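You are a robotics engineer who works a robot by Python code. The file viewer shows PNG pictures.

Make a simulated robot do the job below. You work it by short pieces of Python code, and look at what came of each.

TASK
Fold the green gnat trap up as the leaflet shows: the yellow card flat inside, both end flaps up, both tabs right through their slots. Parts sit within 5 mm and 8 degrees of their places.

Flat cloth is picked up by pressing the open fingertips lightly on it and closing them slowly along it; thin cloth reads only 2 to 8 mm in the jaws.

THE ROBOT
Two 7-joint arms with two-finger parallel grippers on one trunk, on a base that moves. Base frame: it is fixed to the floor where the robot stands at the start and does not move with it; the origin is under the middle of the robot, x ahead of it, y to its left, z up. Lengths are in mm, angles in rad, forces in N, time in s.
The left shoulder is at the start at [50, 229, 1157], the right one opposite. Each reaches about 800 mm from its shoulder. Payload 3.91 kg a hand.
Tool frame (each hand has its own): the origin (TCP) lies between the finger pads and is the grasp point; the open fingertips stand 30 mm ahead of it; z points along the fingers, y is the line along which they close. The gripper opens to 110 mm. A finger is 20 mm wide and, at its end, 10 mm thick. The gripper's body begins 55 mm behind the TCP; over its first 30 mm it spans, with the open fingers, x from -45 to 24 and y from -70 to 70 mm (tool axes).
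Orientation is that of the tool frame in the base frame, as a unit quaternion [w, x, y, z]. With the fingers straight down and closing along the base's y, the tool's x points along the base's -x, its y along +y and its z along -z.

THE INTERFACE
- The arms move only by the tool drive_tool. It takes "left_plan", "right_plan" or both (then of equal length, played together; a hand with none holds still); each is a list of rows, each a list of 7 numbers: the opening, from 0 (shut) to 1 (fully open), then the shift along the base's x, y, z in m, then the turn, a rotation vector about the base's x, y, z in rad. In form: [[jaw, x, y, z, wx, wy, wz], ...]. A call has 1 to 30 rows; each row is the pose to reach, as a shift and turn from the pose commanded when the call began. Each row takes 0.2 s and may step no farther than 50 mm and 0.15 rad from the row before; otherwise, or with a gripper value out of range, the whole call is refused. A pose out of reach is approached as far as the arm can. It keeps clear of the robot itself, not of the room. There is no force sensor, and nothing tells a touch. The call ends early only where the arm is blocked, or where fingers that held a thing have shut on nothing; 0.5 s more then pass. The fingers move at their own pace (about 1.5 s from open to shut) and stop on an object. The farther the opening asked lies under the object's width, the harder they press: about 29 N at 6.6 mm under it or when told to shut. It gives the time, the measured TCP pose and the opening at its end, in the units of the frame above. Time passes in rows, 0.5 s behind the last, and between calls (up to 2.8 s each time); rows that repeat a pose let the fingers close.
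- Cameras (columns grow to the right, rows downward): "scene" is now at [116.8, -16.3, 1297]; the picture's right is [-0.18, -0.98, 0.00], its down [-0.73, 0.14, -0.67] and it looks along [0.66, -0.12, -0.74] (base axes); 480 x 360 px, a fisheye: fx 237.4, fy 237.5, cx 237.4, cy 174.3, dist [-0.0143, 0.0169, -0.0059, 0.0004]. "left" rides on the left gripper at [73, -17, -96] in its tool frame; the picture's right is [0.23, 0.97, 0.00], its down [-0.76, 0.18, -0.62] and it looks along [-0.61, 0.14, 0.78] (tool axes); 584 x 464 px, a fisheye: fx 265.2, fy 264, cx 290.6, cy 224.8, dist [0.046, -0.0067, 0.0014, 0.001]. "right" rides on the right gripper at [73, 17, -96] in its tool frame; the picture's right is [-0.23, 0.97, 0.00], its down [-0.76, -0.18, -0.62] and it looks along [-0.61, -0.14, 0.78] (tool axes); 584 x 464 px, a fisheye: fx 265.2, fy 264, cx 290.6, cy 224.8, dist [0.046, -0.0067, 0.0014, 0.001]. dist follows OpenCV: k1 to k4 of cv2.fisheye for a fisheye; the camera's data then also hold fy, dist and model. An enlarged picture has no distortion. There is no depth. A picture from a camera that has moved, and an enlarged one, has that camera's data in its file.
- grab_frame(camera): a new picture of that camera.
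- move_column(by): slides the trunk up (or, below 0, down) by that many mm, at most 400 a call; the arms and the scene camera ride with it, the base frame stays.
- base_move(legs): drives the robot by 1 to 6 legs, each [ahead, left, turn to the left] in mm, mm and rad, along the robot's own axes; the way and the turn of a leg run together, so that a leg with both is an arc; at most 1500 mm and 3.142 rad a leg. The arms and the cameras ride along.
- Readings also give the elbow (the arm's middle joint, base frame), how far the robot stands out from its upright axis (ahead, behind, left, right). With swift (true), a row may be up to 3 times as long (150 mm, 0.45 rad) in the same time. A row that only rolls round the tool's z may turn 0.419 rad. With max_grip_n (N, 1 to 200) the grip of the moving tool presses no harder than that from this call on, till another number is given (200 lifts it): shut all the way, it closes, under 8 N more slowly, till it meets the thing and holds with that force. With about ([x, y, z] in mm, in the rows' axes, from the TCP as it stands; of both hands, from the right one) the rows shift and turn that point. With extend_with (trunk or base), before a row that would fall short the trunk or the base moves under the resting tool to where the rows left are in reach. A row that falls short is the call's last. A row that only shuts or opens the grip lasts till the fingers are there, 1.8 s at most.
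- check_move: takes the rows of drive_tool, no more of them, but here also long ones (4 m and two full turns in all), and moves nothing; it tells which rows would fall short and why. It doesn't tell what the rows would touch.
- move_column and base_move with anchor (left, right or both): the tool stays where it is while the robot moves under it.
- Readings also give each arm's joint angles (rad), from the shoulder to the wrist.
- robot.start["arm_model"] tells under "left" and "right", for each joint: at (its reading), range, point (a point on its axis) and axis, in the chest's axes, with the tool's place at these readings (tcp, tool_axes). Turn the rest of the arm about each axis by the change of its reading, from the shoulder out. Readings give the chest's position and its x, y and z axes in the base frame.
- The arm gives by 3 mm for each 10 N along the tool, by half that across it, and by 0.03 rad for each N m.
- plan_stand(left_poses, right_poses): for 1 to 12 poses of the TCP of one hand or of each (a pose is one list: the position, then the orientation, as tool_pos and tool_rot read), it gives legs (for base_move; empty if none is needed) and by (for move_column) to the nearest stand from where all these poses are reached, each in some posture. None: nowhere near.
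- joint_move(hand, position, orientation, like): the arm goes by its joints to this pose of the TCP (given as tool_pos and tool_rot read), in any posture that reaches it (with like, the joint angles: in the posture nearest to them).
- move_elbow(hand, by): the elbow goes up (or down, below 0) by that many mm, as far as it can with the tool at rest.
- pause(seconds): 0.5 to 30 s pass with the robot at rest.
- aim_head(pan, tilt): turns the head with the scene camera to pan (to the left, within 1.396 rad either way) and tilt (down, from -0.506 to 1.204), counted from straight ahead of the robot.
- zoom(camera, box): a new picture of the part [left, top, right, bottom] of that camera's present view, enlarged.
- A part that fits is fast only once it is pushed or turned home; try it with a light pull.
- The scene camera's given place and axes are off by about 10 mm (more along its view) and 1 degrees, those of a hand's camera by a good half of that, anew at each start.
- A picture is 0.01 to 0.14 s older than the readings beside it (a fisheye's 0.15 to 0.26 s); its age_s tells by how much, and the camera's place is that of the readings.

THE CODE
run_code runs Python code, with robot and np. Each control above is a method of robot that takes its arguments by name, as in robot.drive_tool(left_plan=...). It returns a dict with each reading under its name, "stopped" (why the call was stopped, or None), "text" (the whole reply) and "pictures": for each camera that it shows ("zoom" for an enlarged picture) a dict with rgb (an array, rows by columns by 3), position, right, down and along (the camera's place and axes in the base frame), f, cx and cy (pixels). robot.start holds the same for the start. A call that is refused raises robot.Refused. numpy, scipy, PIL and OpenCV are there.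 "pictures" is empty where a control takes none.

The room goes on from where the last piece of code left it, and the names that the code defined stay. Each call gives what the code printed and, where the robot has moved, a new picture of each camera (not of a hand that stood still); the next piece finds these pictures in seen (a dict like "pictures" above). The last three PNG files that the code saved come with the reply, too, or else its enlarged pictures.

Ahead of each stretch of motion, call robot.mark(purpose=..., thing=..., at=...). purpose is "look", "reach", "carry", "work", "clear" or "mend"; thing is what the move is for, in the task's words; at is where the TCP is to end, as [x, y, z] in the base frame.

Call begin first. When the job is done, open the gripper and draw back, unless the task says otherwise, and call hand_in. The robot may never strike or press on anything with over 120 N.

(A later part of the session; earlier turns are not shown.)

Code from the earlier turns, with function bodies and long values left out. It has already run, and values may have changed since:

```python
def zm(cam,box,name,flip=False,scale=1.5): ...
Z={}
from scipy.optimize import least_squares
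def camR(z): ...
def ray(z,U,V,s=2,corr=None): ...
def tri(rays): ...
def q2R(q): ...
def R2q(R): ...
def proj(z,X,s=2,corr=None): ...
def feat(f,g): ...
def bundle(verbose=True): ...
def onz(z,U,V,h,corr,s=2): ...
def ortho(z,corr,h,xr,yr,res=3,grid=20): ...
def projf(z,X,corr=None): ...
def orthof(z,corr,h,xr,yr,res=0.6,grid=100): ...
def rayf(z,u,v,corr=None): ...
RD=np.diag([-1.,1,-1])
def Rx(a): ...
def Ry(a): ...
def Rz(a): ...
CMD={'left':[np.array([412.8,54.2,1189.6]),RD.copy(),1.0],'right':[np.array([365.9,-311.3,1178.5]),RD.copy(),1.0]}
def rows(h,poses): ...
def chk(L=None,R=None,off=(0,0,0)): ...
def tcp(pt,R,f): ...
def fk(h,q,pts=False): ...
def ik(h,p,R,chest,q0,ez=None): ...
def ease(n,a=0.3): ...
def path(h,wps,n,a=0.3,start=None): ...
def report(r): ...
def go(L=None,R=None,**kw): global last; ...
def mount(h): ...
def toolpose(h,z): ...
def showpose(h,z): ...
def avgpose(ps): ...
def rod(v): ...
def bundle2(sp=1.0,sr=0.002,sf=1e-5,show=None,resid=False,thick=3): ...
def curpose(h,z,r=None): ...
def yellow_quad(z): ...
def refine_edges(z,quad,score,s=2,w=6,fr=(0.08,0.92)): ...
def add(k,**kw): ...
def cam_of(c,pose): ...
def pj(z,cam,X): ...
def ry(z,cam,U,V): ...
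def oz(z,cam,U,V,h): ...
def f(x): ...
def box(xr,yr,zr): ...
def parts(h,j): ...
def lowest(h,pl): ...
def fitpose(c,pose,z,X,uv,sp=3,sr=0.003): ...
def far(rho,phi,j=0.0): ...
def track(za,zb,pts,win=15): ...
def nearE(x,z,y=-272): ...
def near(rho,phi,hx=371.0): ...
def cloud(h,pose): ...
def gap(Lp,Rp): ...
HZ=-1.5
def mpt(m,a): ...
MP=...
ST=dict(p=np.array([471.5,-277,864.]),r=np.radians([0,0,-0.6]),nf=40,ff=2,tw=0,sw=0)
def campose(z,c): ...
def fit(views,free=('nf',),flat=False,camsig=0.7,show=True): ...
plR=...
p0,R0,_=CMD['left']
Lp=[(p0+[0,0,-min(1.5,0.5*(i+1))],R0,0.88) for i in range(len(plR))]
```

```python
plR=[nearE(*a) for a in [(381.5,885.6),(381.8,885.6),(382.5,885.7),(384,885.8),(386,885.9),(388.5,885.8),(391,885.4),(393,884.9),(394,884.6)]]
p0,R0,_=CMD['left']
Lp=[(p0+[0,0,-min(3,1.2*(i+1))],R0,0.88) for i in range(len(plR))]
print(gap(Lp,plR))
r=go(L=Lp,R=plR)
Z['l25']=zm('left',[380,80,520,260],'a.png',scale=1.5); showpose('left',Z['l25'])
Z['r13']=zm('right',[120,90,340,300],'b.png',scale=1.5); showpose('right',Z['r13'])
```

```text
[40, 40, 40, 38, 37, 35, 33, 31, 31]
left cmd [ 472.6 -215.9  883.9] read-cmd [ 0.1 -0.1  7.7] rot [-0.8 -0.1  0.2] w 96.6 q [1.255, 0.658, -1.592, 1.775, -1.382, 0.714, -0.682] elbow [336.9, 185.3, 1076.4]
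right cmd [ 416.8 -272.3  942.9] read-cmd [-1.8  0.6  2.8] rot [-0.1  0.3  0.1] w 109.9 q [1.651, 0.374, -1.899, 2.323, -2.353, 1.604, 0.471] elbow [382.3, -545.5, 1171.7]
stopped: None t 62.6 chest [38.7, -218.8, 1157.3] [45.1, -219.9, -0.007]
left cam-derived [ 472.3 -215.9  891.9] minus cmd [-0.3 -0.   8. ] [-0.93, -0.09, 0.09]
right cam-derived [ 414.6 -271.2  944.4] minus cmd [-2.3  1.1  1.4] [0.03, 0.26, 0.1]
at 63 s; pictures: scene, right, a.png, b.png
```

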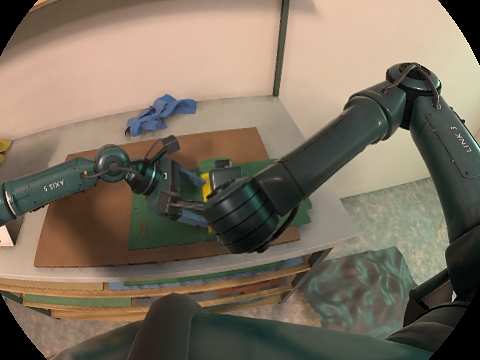

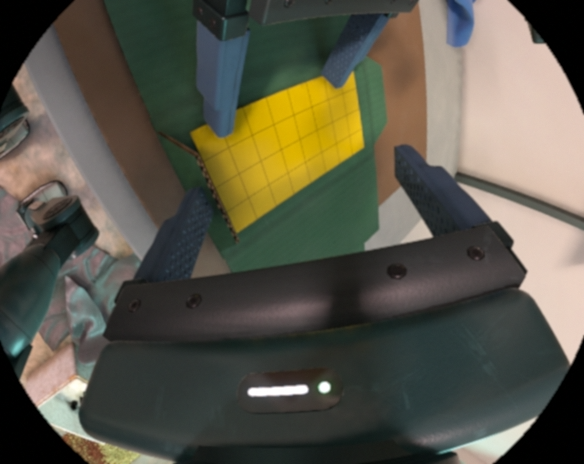

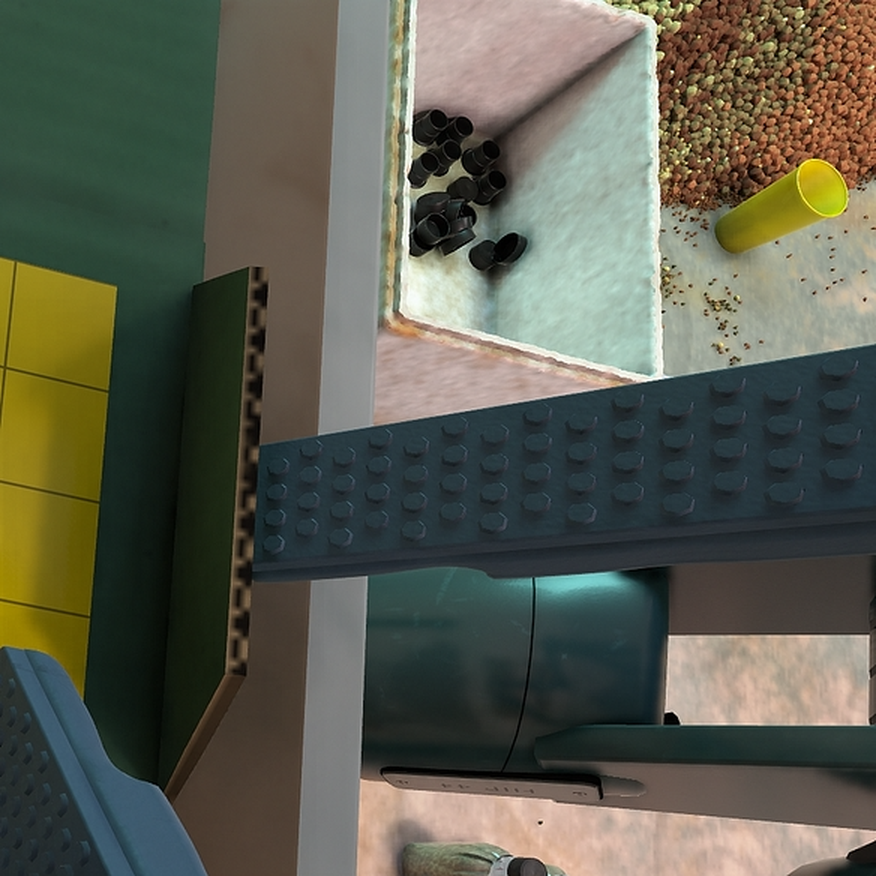

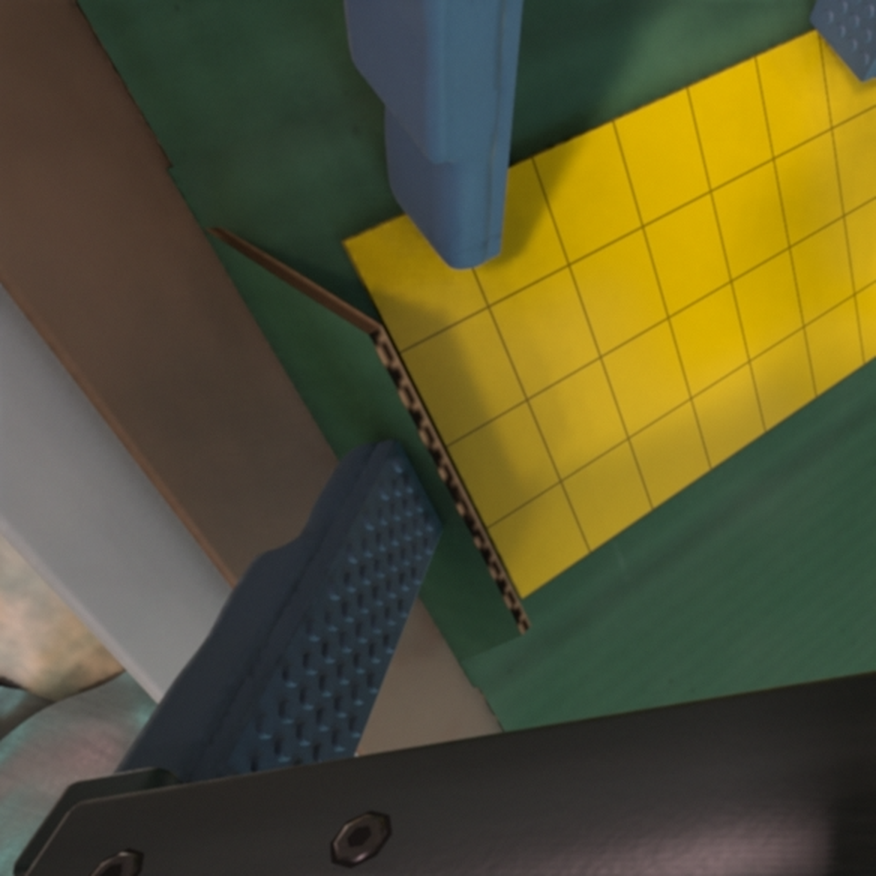

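```python
ST['nf']=110
s=fit({'l25':(1.5,dict(cNR=(117,287),nfR=(249,267),nfL=(227,672),nfR0=(193,286))),
       'r13':(1.5,dict(cNL=(344,242),cNR=(526,598),nfL=(382,327),nfR=(532,629),nfL0=(220,227)))},flat=True)
robot.mark(purpose='clear',thing='near end flap',at=nearE(373,886)[0].tolist())
r=go(R=[nearE(*a) for a in [(392,885.2),(388,886),(382,886.5),(376,886.3),(373,886)]])
Z['l26']=zm('left',[380,80,520,260],'a.png',scale=1.5); showpose('left',Z['l26'])
Z['r14']=zm('right',[120,90,340,300],'b.png',scale=1.5); showpose('right',Z['r14'])
```

```text
floor [ 484.1 -275.5  864.1] rot [-0.  -0.   0.3] {'nf': 109.6} maxres 3.8 dcam [ 1.   0.2  0.2 -1.  -0.2 -0.6]
left cmd [ 472.6 -215.9  883.9] read-cmd [ 0.1 -0.2  7.7] rot [-0.9 -0.   0.1] w 96.6 q [1.255, 0.658, -1.592, 1.777, -1.384, 0.714, -0.682] elbow [336.1, 183.5, 1075.9]
right cmd [ 395.8 -272.3  944.3] read-cmd [-1.1  0.9  0.2] rot [-0.  -0.2 -0.1] w 109.9 q [1.637, 0.349, -1.904, 2.377, -2.367, 1.663, 0.534] elbow [385.0, -537.8, 1168.0]
stopped: None t 64.0 chest [39.0, -218.7, 1157.4] [45.1, -219.8, -0.007]
left cam-derived [ 472.4 -216.   891.8] minus cmd [-0.2 -0.1  7.9] [-0.95, -0.08, 0.07]
right cam-derived [ 395.1 -272.3  943.1] minus cmd [-0.8  0.  -1.2] [0.02, -0.12, 0.13]
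at 64 s; pictures: scene, right, a.png, b.png
```

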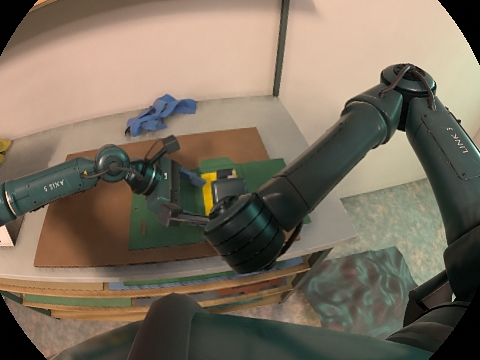

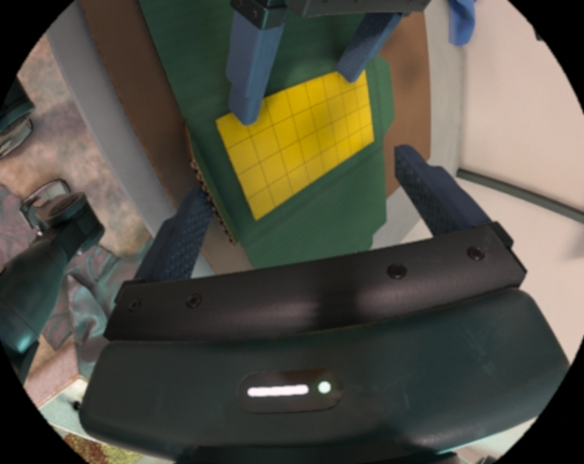

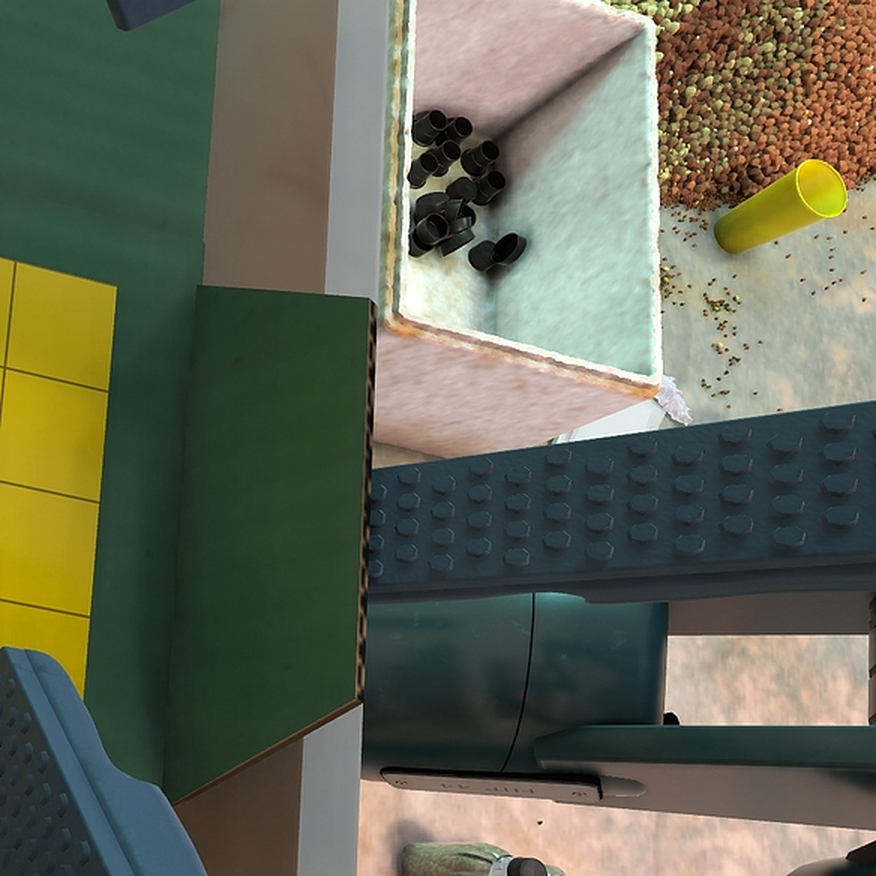

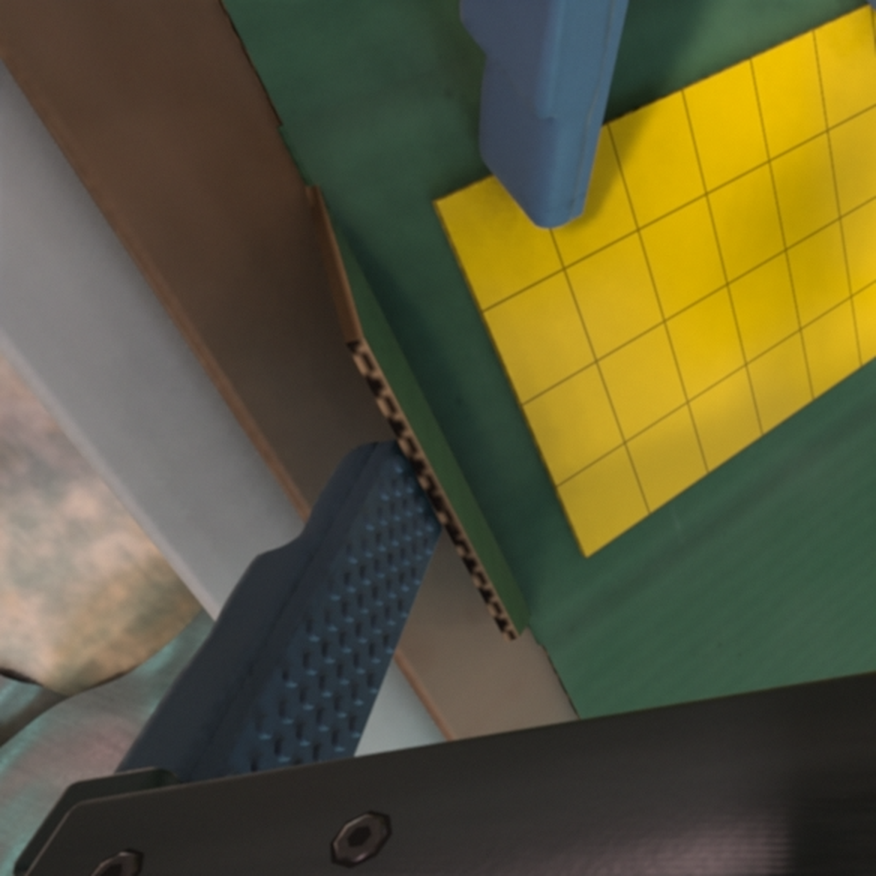

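```python
s=fit({'l26':(1.5,dict(cNR=(117,287),nfR=(369,297),nfL=(356,699),nfR0=(197,285))),
       'r14':(1.5,dict(cNL=(436,202),cNR=(587,556),nfL=(359,338),nfR=(517,637),nfL0=(318,190)))},flat=True)
last=robot.pause(seconds=0.5)
Z['l27']=zm('left',[380,80,520,260],'a.png',scale=1.5); showpose('left',Z['l27'])
Z['r15']=zm('right',[160,140,260,240],'b.png',scale=1.5); showpose('right',Z['r15'])
```

```text
floor [ 483.6 -275.9  863.9] rot [-0.  -0.1  0.1] {'nf': 66.1} maxres 3.2 dcam [ 0.2 -0.   0.1 -0.2  0.   0.4]
left cam-derived [ 472.4 -216.   891.9] minus cmd [-0.2 -0.1  8. ] [-0.94, -0.08, 0.06]
right cam-derived [ 395.  -272.2  943.1] minus cmd [-0.8  0.1 -1.2] [-0.01, -0.12, 0.16]
at 65 s; pictures: scene, a.png, b.png
```

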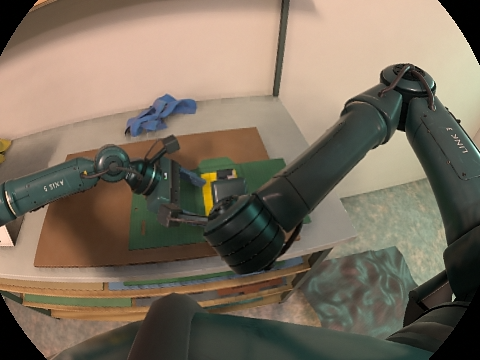

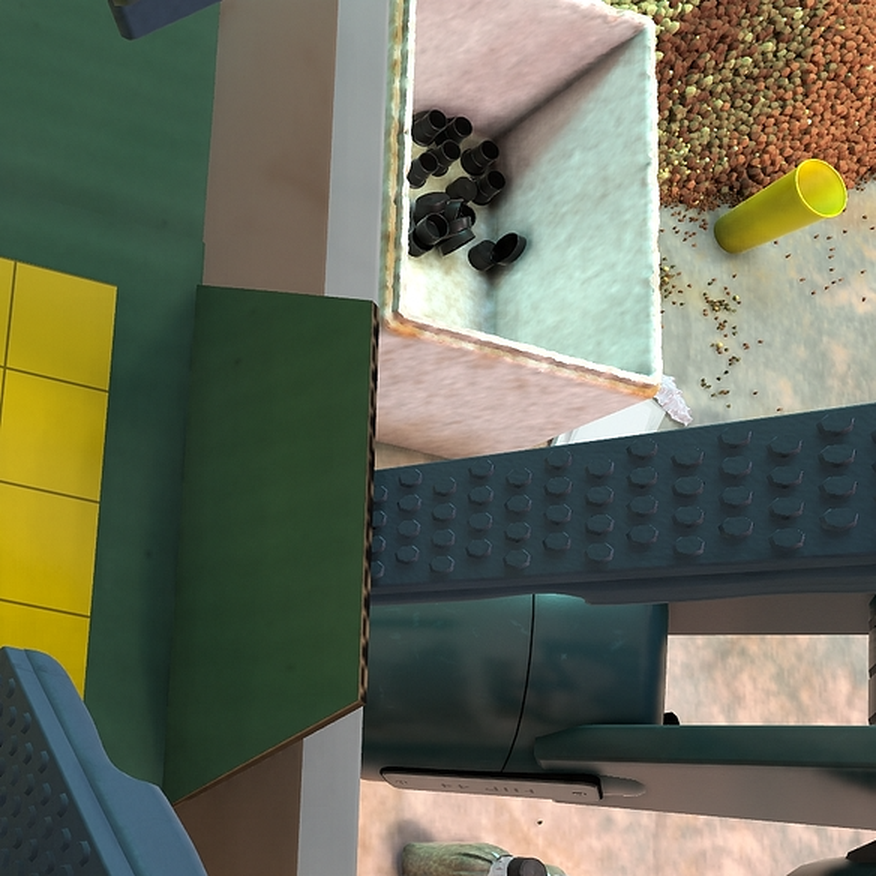

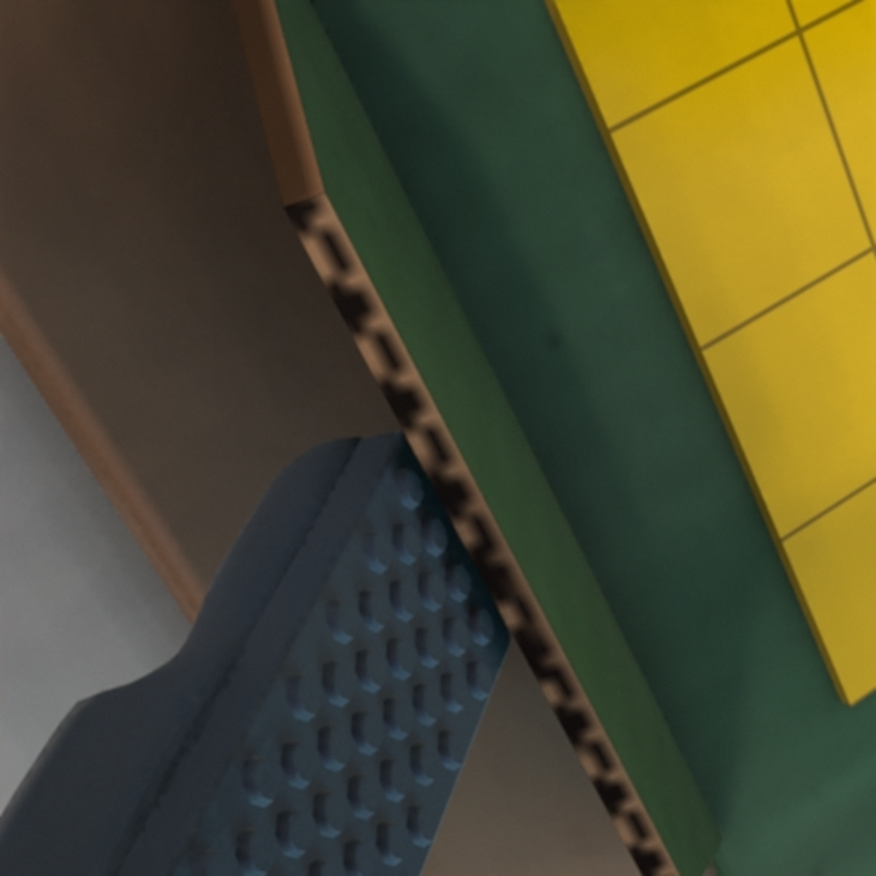

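```python
r=go(R=[nearE(*a) for a in [(370.5,884.8),(367,882.3),(363.5,878.5),(361,875)]])
Z['l28']=zm('left',[380,80,520,260],'a.png',scale=1.5)
Z['r16']=zm('right',[120,90,340,300],'b.png',scale=1.5)
```

```text
left cmd [ 472.6 -215.9  883.9] read-cmd [ 0.1 -0.2  7.7] rot [-0.9 -0.   0.1] w 96.6 q [1.255, 0.658, -1.592, 1.777, -1.382, 0.714, -0.682] elbow [336.1, 183.5, 1075.9]
right cmd [ 383.8 -272.3  933.3] read-cmd [-0.4  1.2  1. ] rot [-0.  -0.2 -0.1] w 109.9 q [1.607, 0.325, -1.93, 2.395, -2.4, 1.691, 0.576] elbow [387.0, -532.4, 1159.5]
stopped: None t 65.7 chest [39.1, -218.7, 1157.3] [45.1, -219.8, -0.007]
at 66 s; pictures: scene, right, a.png, b.png
```

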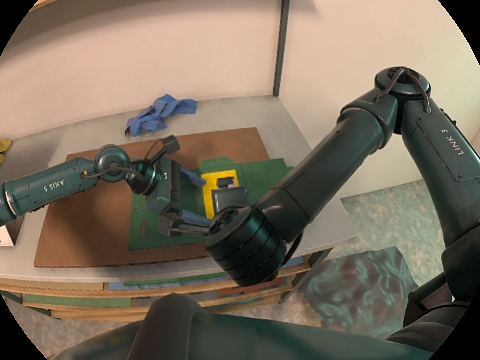

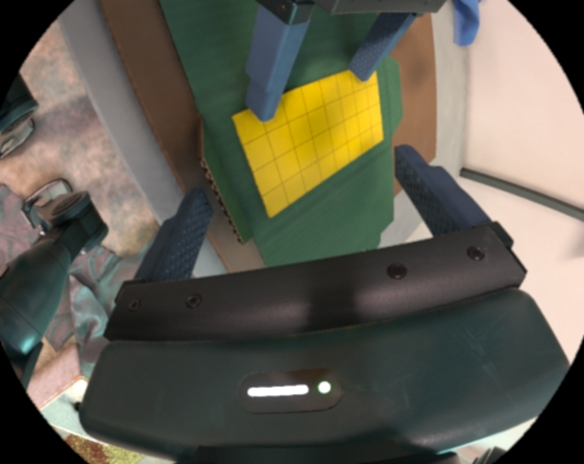

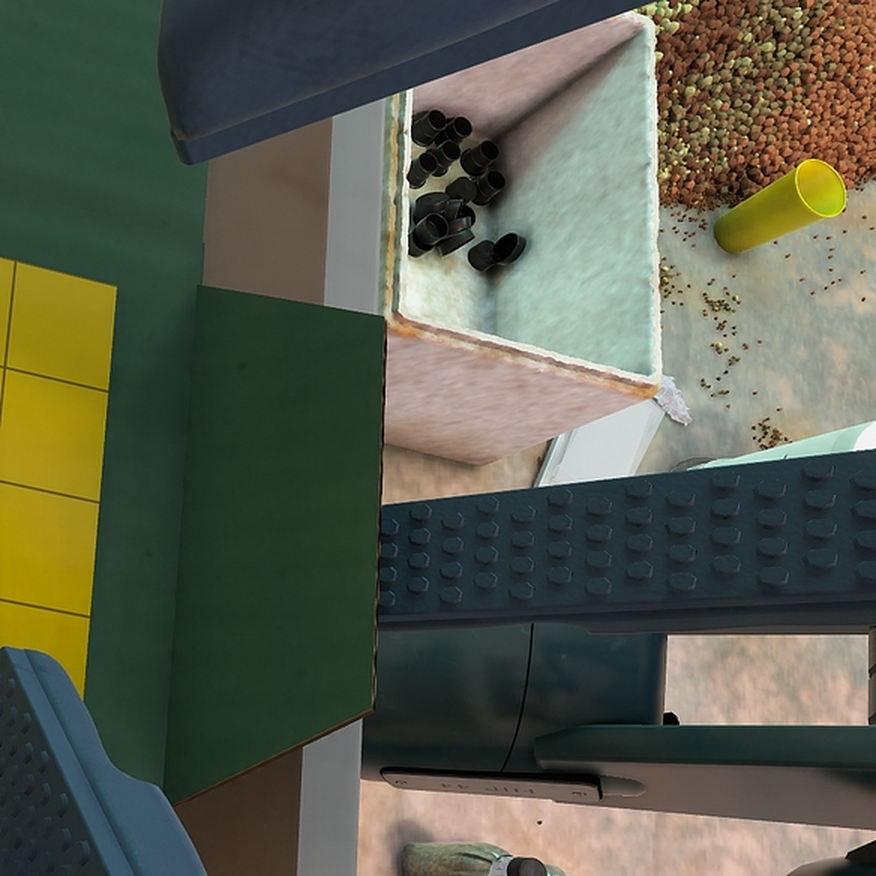

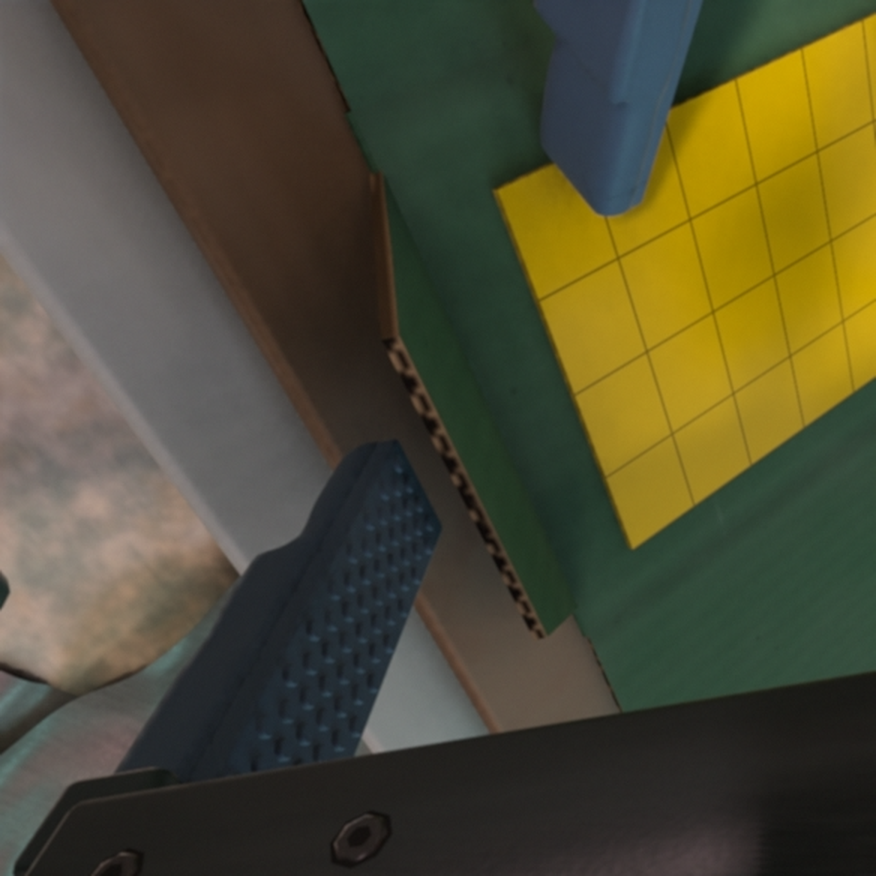

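```python
V={'l25':dict(cNR=(117,287),nfR=(249,267),nfL=(227,672),nfR0=(193,286)),'r13':dict(cNL=(344,242),cNR=(526,598),nfL=(382,327),nfR=(532,629),nfL0=(220,227)),
'l26':dict(cNR=(117,287),nfR=(369,297),nfL=(356,699),nfR0=(197,285)),'r14':dict(cNL=(436,202),cNR=(587,556),nfL=(359,338),nfR=(517,637),nfL0=(318,190)),
'l28':dict(cNR=(117,287),nfR=(384,317),nfL=(371,708),nfR0=(198,285)),'r16':dict(cNL=(497,190),cNR=(634,548),nfL=(397,337),nfR=(546,635),nfL0=(383,176))}
LP=curpose('left',Z['l28'])
def f(x):
    global HZ
    HZ=x[3]; R=rod([0,0,x[2]]); r=[]
    for i,(kl,kr) in enumerate((('l25','r13'),('l26','r14'),('l28','r16'))):
        for k,cam in ((kl,cam_of('l',(LP[0]+x[18:21],LP[1]))),(kr,cam_of('r',toolpose('right',Z[kr])))):
            if k==kr: cam=(cam[0]+x[9+3*i:12+3*i],cam[1])
            for m,uv in V[k].items():
                mm=list(MP[m])
                if m in('nfL','nfR'): mm[2]=x[4]
                if m in('nfL0','nfR0'): mm[2]=x[21]
                if m[0]=='c': mm[1]+=x[5]; mm[2]+=x[22]
                r+=list((pj(Z[k],cam,np.array([x[0],x[1],864])+R@mpt(mm,{'nf':x[6+i]}))-((np.array(uv)+.5)*2/1.5-.5))/2)
    return np.r_[r,x[9:21]/1.2]
s=least_squares(f,np.r_[484,-276,0,-1.5,29.7,0,110,66,56,np.zeros(14)],x_scale='jac'); print(s.x,np.degrees(s.x[2]),abs(s.fun).max())
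```

```text
[ 484.  -274.8    0.    -1.2   29.3   -1.   109.2   65.4   53.3   -1.6   -0.7   -0.2   -0.6    0.4    1.4    1.4   -0.2    4.2    0.8    0.4    0.7
    0.5   -1.2] 0.5619177570656688 3.505194396000427
at 66 s; pictures: none, as the robot has not moved
```

```python
HZ=-1.5
def near2(phi,rho=24.5,hx=384.0,y=-280):
    t=np.interp(phi,[60,150,185],[40,28,8]); R=Rz(0.3)@Ry(-t)@Rz(-90)@RD; a=np.radians(phi)
    return (tcp((hx-rho*np.cos(a),y,862.8+rho*np.sin(a)),R,(0,-55,30)),R,1.0)
plR=[near2(28+(152-28)*e,y=-272-8*min(1,(i+1)/4)) for i,e in enumerate(ease(16))]
print(gap([CMD['left']]*30,plR))
robot.mark(purpose='work',thing='near end flap',at=plR[-1][0].tolist())
r=go(R=plR)
Z['l29']=zm('left',[380,80,520,260],'a.png',scale=1.5); Z['r17']=zm('right',[120,90,340,300],None); last29=last
robot.mark(purpose='clear',thing='near end flap',at=near2(62)[0].tolist())
r=go(R=[near2(152+(62-152)*e) for e in ease(8)])
Z['l30']=zm('left',[380,80,520,260],'b.png',scale=1.5); Z['r18']=zm('right',[120,90,340,300],'c.png',scale=1.5)
```

```text
[55, 55, 55, 54, 52, 49, 45, 40, 34, 28, 24, 19, 15, 12, 10, 8]
left cmd [ 472.6 -215.9  883.9] read-cmd [-0.2 -0.3  7.6] rot [-0.9 -0.   0.1] w 96.5 q [1.253, 0.656, -1.592, 1.775, -1.382, 0.714, -0.684] elbow [336.1, 183.5, 1075.9]
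right cmd [ 441.1 -279.8  925.9] read-cmd [0.9 1.  2.2] rot [0.2 0.4 0.2] w 109.9 q [1.642, 0.466, -1.854, 2.164, -2.124, 1.403, 0.216] elbow [371.9, -571.9, 1169.7]
stopped: None t 69.4 chest [38.8, -219.4, 1156.1] [45.1, -219.8, -0.007]
left cmd [ 472.6 -215.9  883.9] read-cmd [-0.1 -0.4  7.6] rot [-0.9 -0.1 -0.1] w 96.5 q [1.253, 0.656, -1.592, 1.775, -1.382, 0.714, -0.684] elbow [336.1, 183.5, 1075.9]
right cmd [ 395.6 -279.9  942.7] read-cmd [-1.5  1.1  0.6] rot [-0.2  0.1 -0. ] w 109.9 q [1.641, 0.382, -1.915, 2.396, -2.375, 1.639, 0.508] elbow [383.8, -547.9, 1173.7]
stopped: None t 71.4 chest [39.1, -219.4, 1156.1] [45.1, -219.9, -0.007]
at 71 s; pictures: scene, right, a.png, b.png, c.png
```

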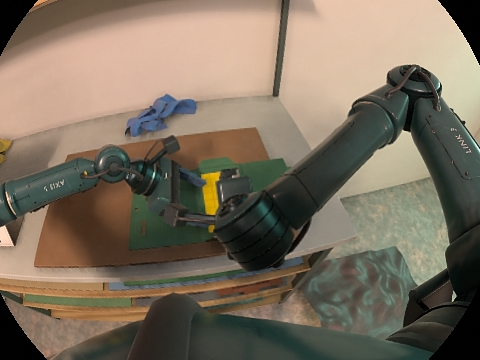

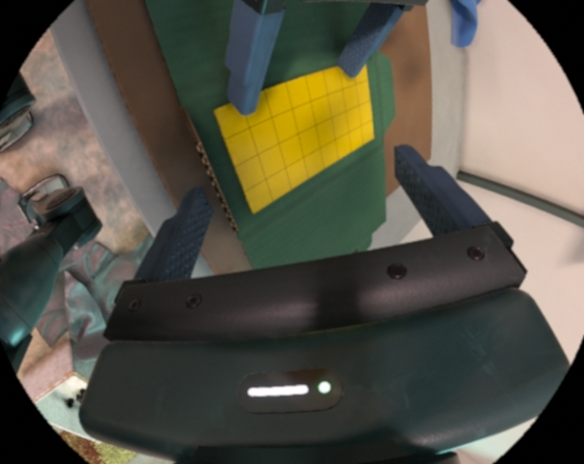

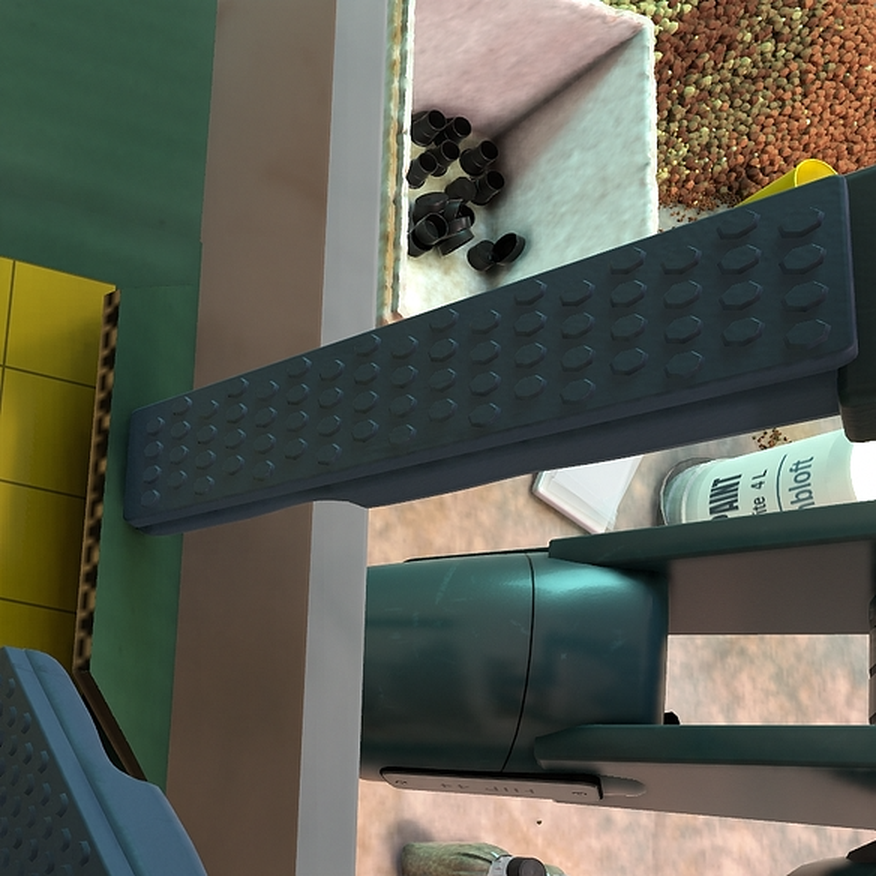

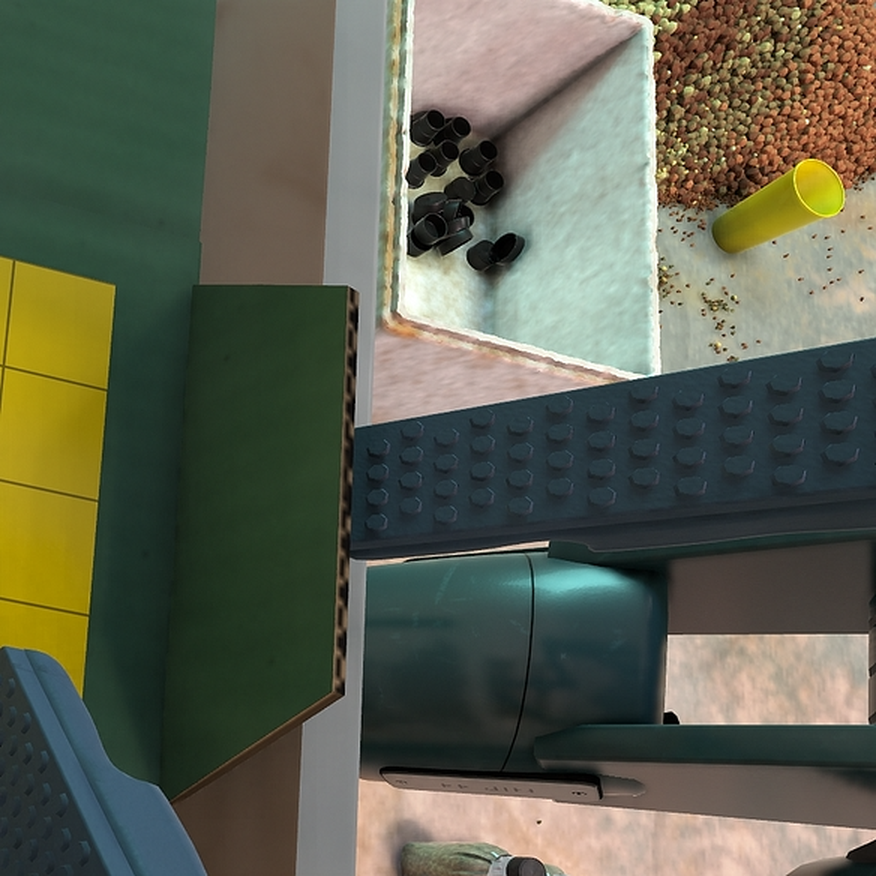

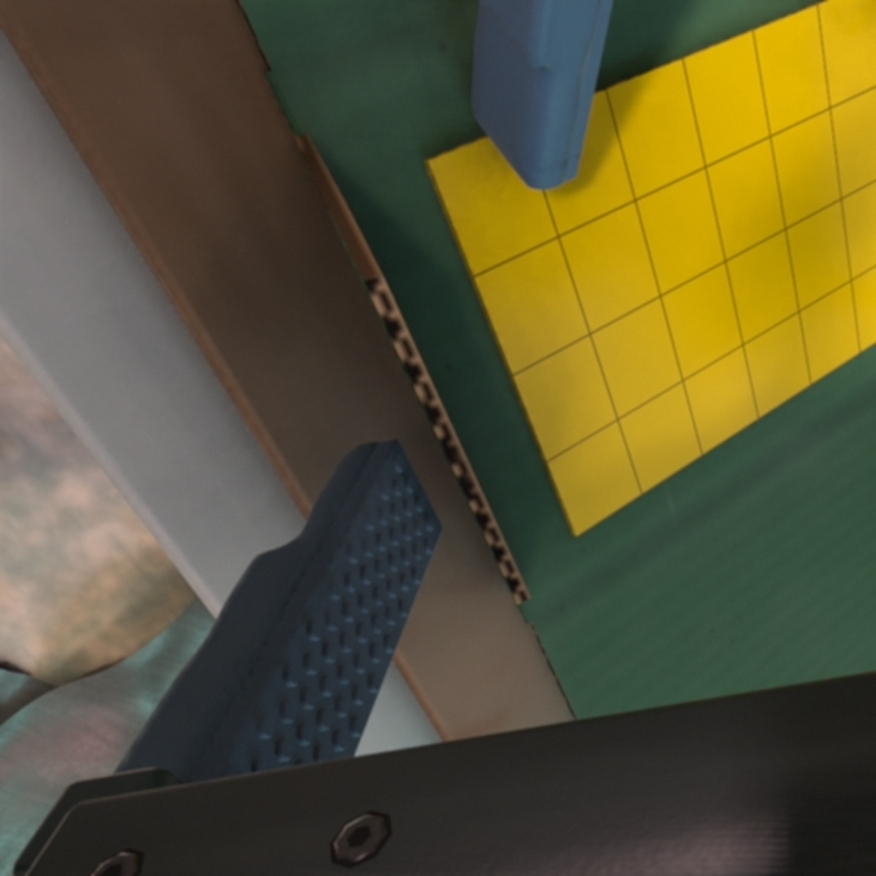

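```python
for m in ('cNL','cNR','cFL','cFR'): MP[m]=('floor',MP[m][1]-0.6,MP[m][2]-0.8,2)
s=fit({'l30':(1.5,dict(cNR=(115,284),nfR=(347,286),nfL=(331,690),nfR0=(192,285))),
       'r18':(1.5,dict(cNL=(429,160),cNR=(577,536),nfL=(380,276),nfR=(530,599),nfL0=(308,139)))},flat=True)
keep=last; last=last29; ST['nf']=146
s=fit({'l29':(1.5,{'nfR':(104,295),('nf',-33.2,29.7,-3):(120,287),('nf',33.2,29.7,-3):(90,671),('floor',-81.1+20,-43.3,2):(15,261)})},flat=True); last=keep
```

```text
floor [ 483.4 -275.6  863.8] rot [-0.  -0.1  0.2] {'nf': 76.3} maxres 2.9 dcam [ 0.   0.3  0.4 -0.  -0.3  0.5]
floor [ 483.3 -275.5  864. ] rot [-0.   0.   0.5] {'nf': 151.0} maxres 0.4 dcam [ 0.  -0.  -0.1]
at 71 s; pictures: none, as the robot has not moved
```

```python
def cloud(h,pose):
    p,R,j=pose; out=[]
    for n,b in parts(h,j).items():
        g=np.stack(np.meshgrid(*[np.linspace(a,c,max(2,int((c-a)/6)+1)) for a,c in b]),-1).reshape(-1,3)
        if n=='wrist':
            g=g[((np.hypot(g[:,0],g[:,1])<=42)&(g[:,2]>-170))|(np.linalg.norm(g-[0,0,-190],axis=1)<=55)]
        out.append(p+g@R.T)
    return np.vstack(out)
def near2(phi,rho=25,hx=383.6,y=-287):
    t=np.interp(phi,[60,170],[40,14]); R=Rz(0.3)@Ry(-t)@Rz(-90)@RD; a=np.radians(phi)
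    return (tcp((hx-rho*np.cos(a),y,862.8+rho*np.sin(a)),R,(0,-55,30)),R,1.0)
plR=[near2(62+(175-62)*e,y=-280-7*min(1,(i+1)/3)) for i,e in enumerate(ease(12))]
g=gap([CMD['left']]*30,plR); print(g); chk(R=plR)
if min(g)>8:
    robot.mark(purpose='work',thing='near end flap',at=plR[-1][0].tolist())
    r=go(R=plR)
    Z['l31']=zm('left',[380,80,520,260],'a.png',scale=1.5); last31=last
    robot.mark(purpose='clear',thing='near end flap',at=near2(68)[0].tolist())
    r=go(R=[near2(175+(68-175)*e) for e in ease(8)])
    Z['l32']=zm('left',[380,80,520,260],'b.png',scale=1.5); Z['r19']=zm('right',[120,90,340,300],'c.png',scale=1.5)
```

```text
[52, 51, 44, 35, 29, 28, 28, 20, 11, 4, 2, 2]
every row is in reach
at 71 s; pictures: scene
```

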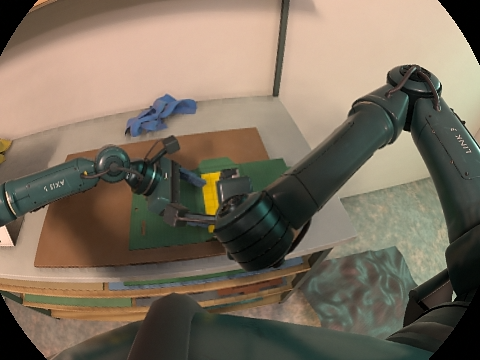

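```python
LACT=(CMD['left'][0]+[0,0,8],CMD['left'][1],0.88)
def near2(phi,rho=25,hx=383.6,y=-290):
    t=np.interp(phi,[60,170],[40,15]); R=Rz(0.3)@Ry(-t)@Rx(np.interp(phi,[75,170],[0,20]))@Rz(-90)@RD; a=np.radians(phi)
    return (tcp((hx-rho*np.cos(a),y,862.8+rho*np.sin(a)),R,(-9.6,-55,30)),R,1.0)
plR=[near2(62+(175-62)*e) for i,e in enumerate(ease(12))]
g=gap([LACT]*30,plR); print(g,[float(v) for v in lowest('right',plR)])
if min(g)>8:
    robot.mark(purpose='work',thing='near end flap',at=plR[-1][0].tolist())
    r=go(R=plR)
    Z['l31']=zm('left',[380,80,520,260],'a.png',scale=1.5); last31=last
    robot.mark(purpose='clear',thing='near end flap',at=near2(68)[0].tolist())
    r=go(R=[near2(175+(68-175)*e) for e in ease(8)])
    Z['l32']=zm('left',[380,80,520,260],'b.png',scale=1.5); Z['r19']=zm('right',[120,90,340,300],'c.png',scale=1.5)
```

```text
[50, 47, 42, 36, 34, 35, 32, 29, 20, 13, 10, 10] [879.1, 880.5, 881.9, 882.4, 881.8, 880.2, 877.7, 874.3, 870.3, 866.3, 863.4, 862.3]
left cmd [ 472.6 -215.9  883.9] read-cmd [-0.4 -0.3  7.6] rot [-0.9 -0.1 -0.1] w 96.5 q [1.25, 0.656, -1.593, 1.772, -1.382, 0.712, -0.688] elbow [333.1, 184.5, 1075.7]
right cmd [ 453.5 -291.   909.6] read-cmd [-0.2  0.9  5.3] rot [0.4 0.5 0.2] w 109.8 q [1.566, 0.724, -1.815, 2.089, -1.892, 0.962, -0.171] elbow [334.2, -640.3, 1153.7]
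stopped: None t 73.9 chest [39.2, -218.9, 1158.6] [45.0, -219.8, -0.007]
left cmd [ 472.6 -215.9  883.9] read-cmd [-0.1 -0.5  7.6] rot [-0.9 -0.1 -0.1] w 96.5 q [1.246, 0.654, -1.593, 1.77, -1.384, 0.71, -0.691] elbow [337.5, 182.5, 1077.8]
right cmd [ 398.9 -280.3  943.6] read-cmd [-0.1  0.4  0. ] rot [ 0.1 -0.   0.2] w 109.9 q [1.646, 0.398, -1.913, 2.382, -2.356, 1.604, 0.483] elbow [380.5, -555.0, 1174.9]
stopped: None t 76.1 chest [37.7, -219.1, 1159.3] [45.1, -219.9, -0.007]
at 76 s; pictures: scene, right, a.png, b.png, c.png
```

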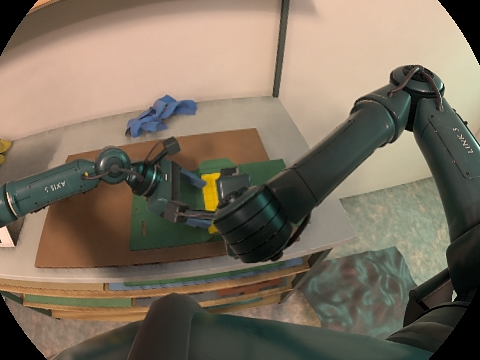

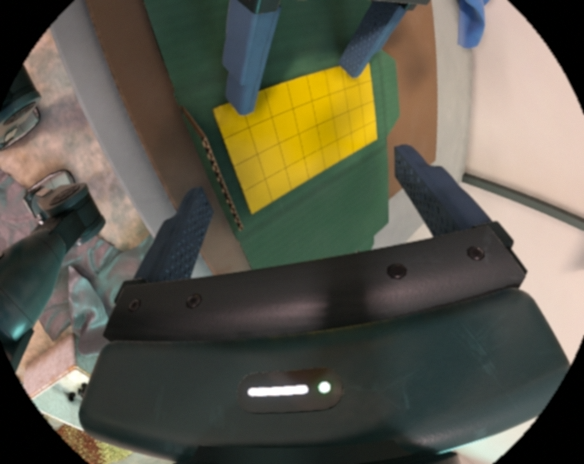

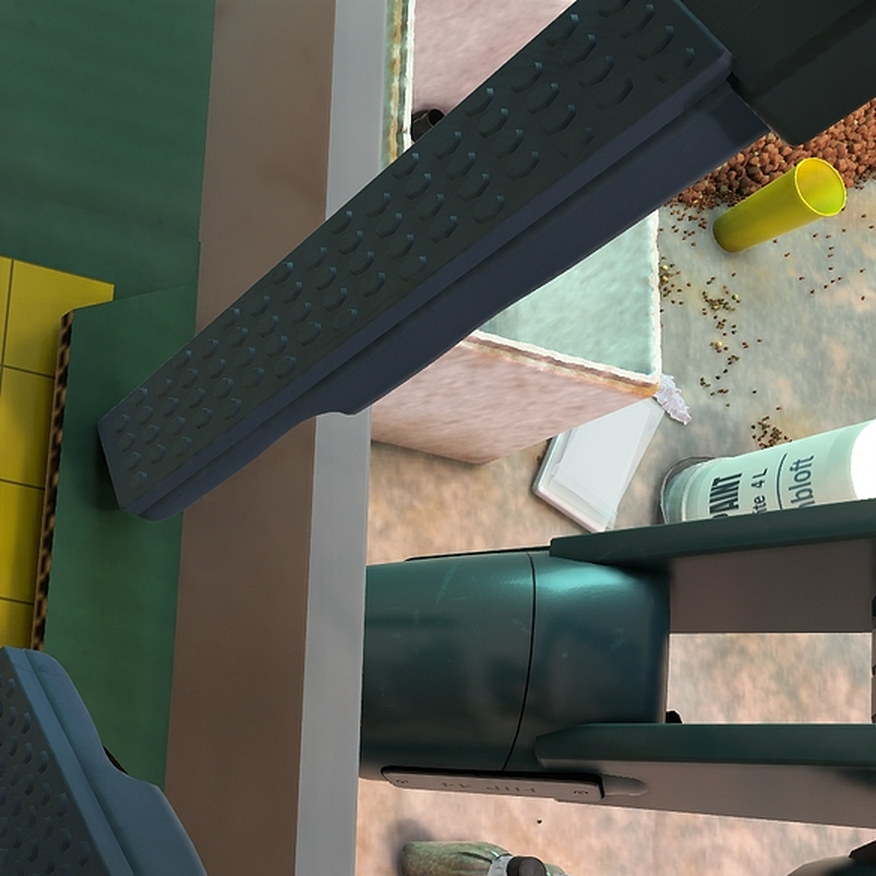

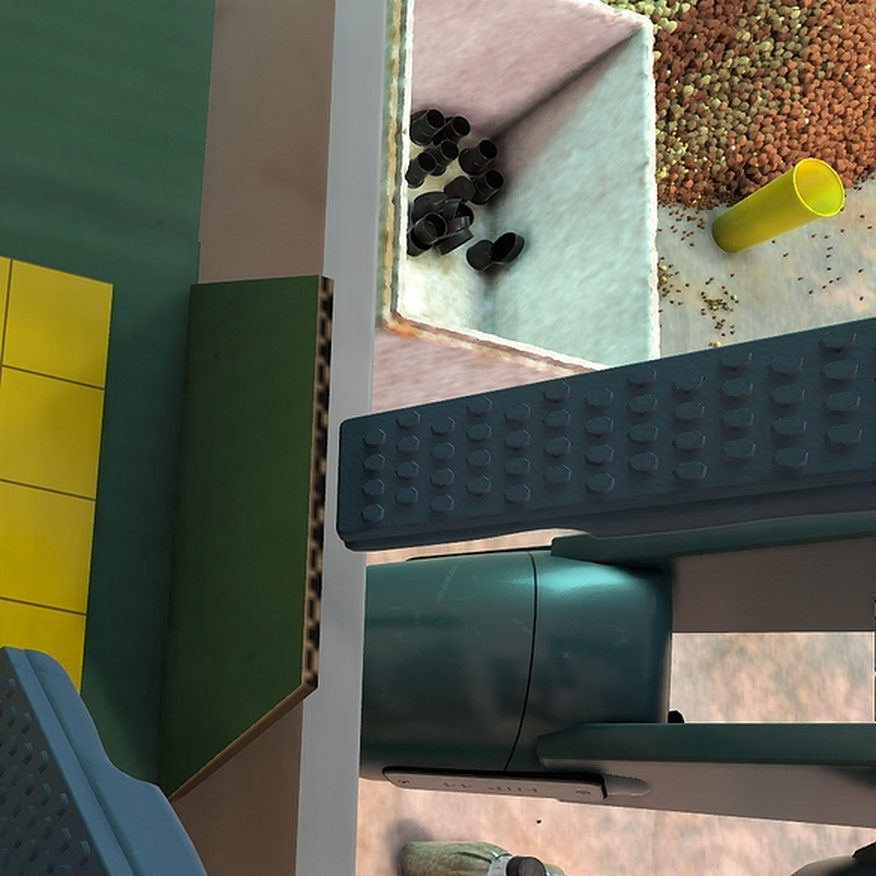

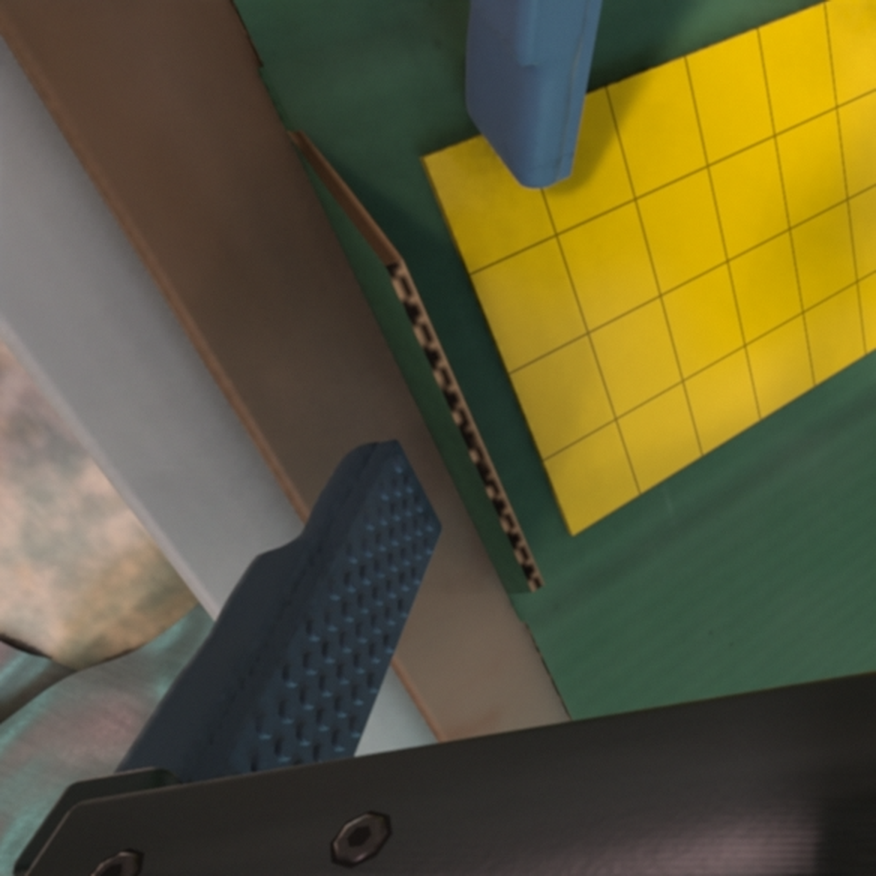

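```python
keep=last; last=last31; ST['nf']=165
s=fit({'l31':(1.5,{'nfR':(63,318),('nf',-33.2,29.7,-3):(73,310),'cNR':(114,285),('floor',-81.1+20,-43.3,2):(12,261)})},flat=True); last=keep
ST['nf']=88
s=fit({'l32':(1.5,dict(cNR=(113,283),nfR=(318,275),nfL=(301,682),nfR0=(190,284))),
       'r19':(1.5,dict(cNL=(424,157),cNR=(573,535),nfL=(401,259),nfR=(544,586),nfL0=(302,133)))},flat=True)
```

```text
floor [ 482.9 -274.5  864. ] rot [-0.   0.   1.1] {'nf': 167.5} maxres 0.8 dcam [ 0. -0. -0.]
floor [ 484.4 -275.5  863.9] rot [-0.  -0.   0.2] {'nf': 86.7} maxres 2.5 dcam [ 0.5  0.4  0.2 -0.5 -0.4  0.3]
at 76 s; pictures: none, as the robot has not moved
```

```python
RPn=Rz(0.3)@Ry(-3.3)@Rx(20)@Rz(-90)@RD
pn=tcp((383.6,-272,874),RPn,(0,0,30))
plR=path('right',[(pn+[0,0,12],Rz(0.3)@Ry(-14)@Rx(17)@Rz(-90)@RD,0.4),(pn,RPn,0.2)],10)+[(pn,RPn,0.0)]
g=gap([LACT]*30,plR); print(g,[float(v) for v in lowest('right',plR)],[round(float((p+R@[0,-55*j,30])[0])) for p,R,j in plR])
if min(g)>8:
    robot.mark(purpose='reach',thing='near end flap (to slide the trap by it)',at=pn.tolist())
    r=go(R=plR,max_grip_n=15)
    Z['l33']=zm('left',[380,80,520,260],'b.png',scale=1.2)
```

```text
[49, 52, 54, 48, 39, 31, 25, 21, 21, 21, 28] [880.0, 880.2, 880.3, 879.9, 878.9, 877.3, 875.2, 872.6, 870.3, 869.4, 870.0] [373, 370, 367, 365, 365, 366, 368, 370, 372, 373, 384]
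left cmd [ 472.6 -215.9  883.9] read-cmd [-0.1 -0.4  7.6] rot [-0.9 -0.1 -0.1] w 96.5 q [1.253, 0.658, -1.592, 1.775, -1.382, 0.714, -0.684] elbow [338.8, 182.6, 1076.5]
right cmd [ 382.  -282.3  902.1] read-cmd [ 0.9  0.7 -0.3] rot [-0.  -0.4 -0.1] w 1.8 q [1.548, 0.714, -1.827, 2.208, -1.791, 1.014, -0.059] elbow [335.6, -634.9, 1147.4]
stopped: None t 81.0 chest [39.2, -218.1, 1156.6] [45.1, -219.9, -0.007]
at 81 s; pictures: scene, right, b.png
```

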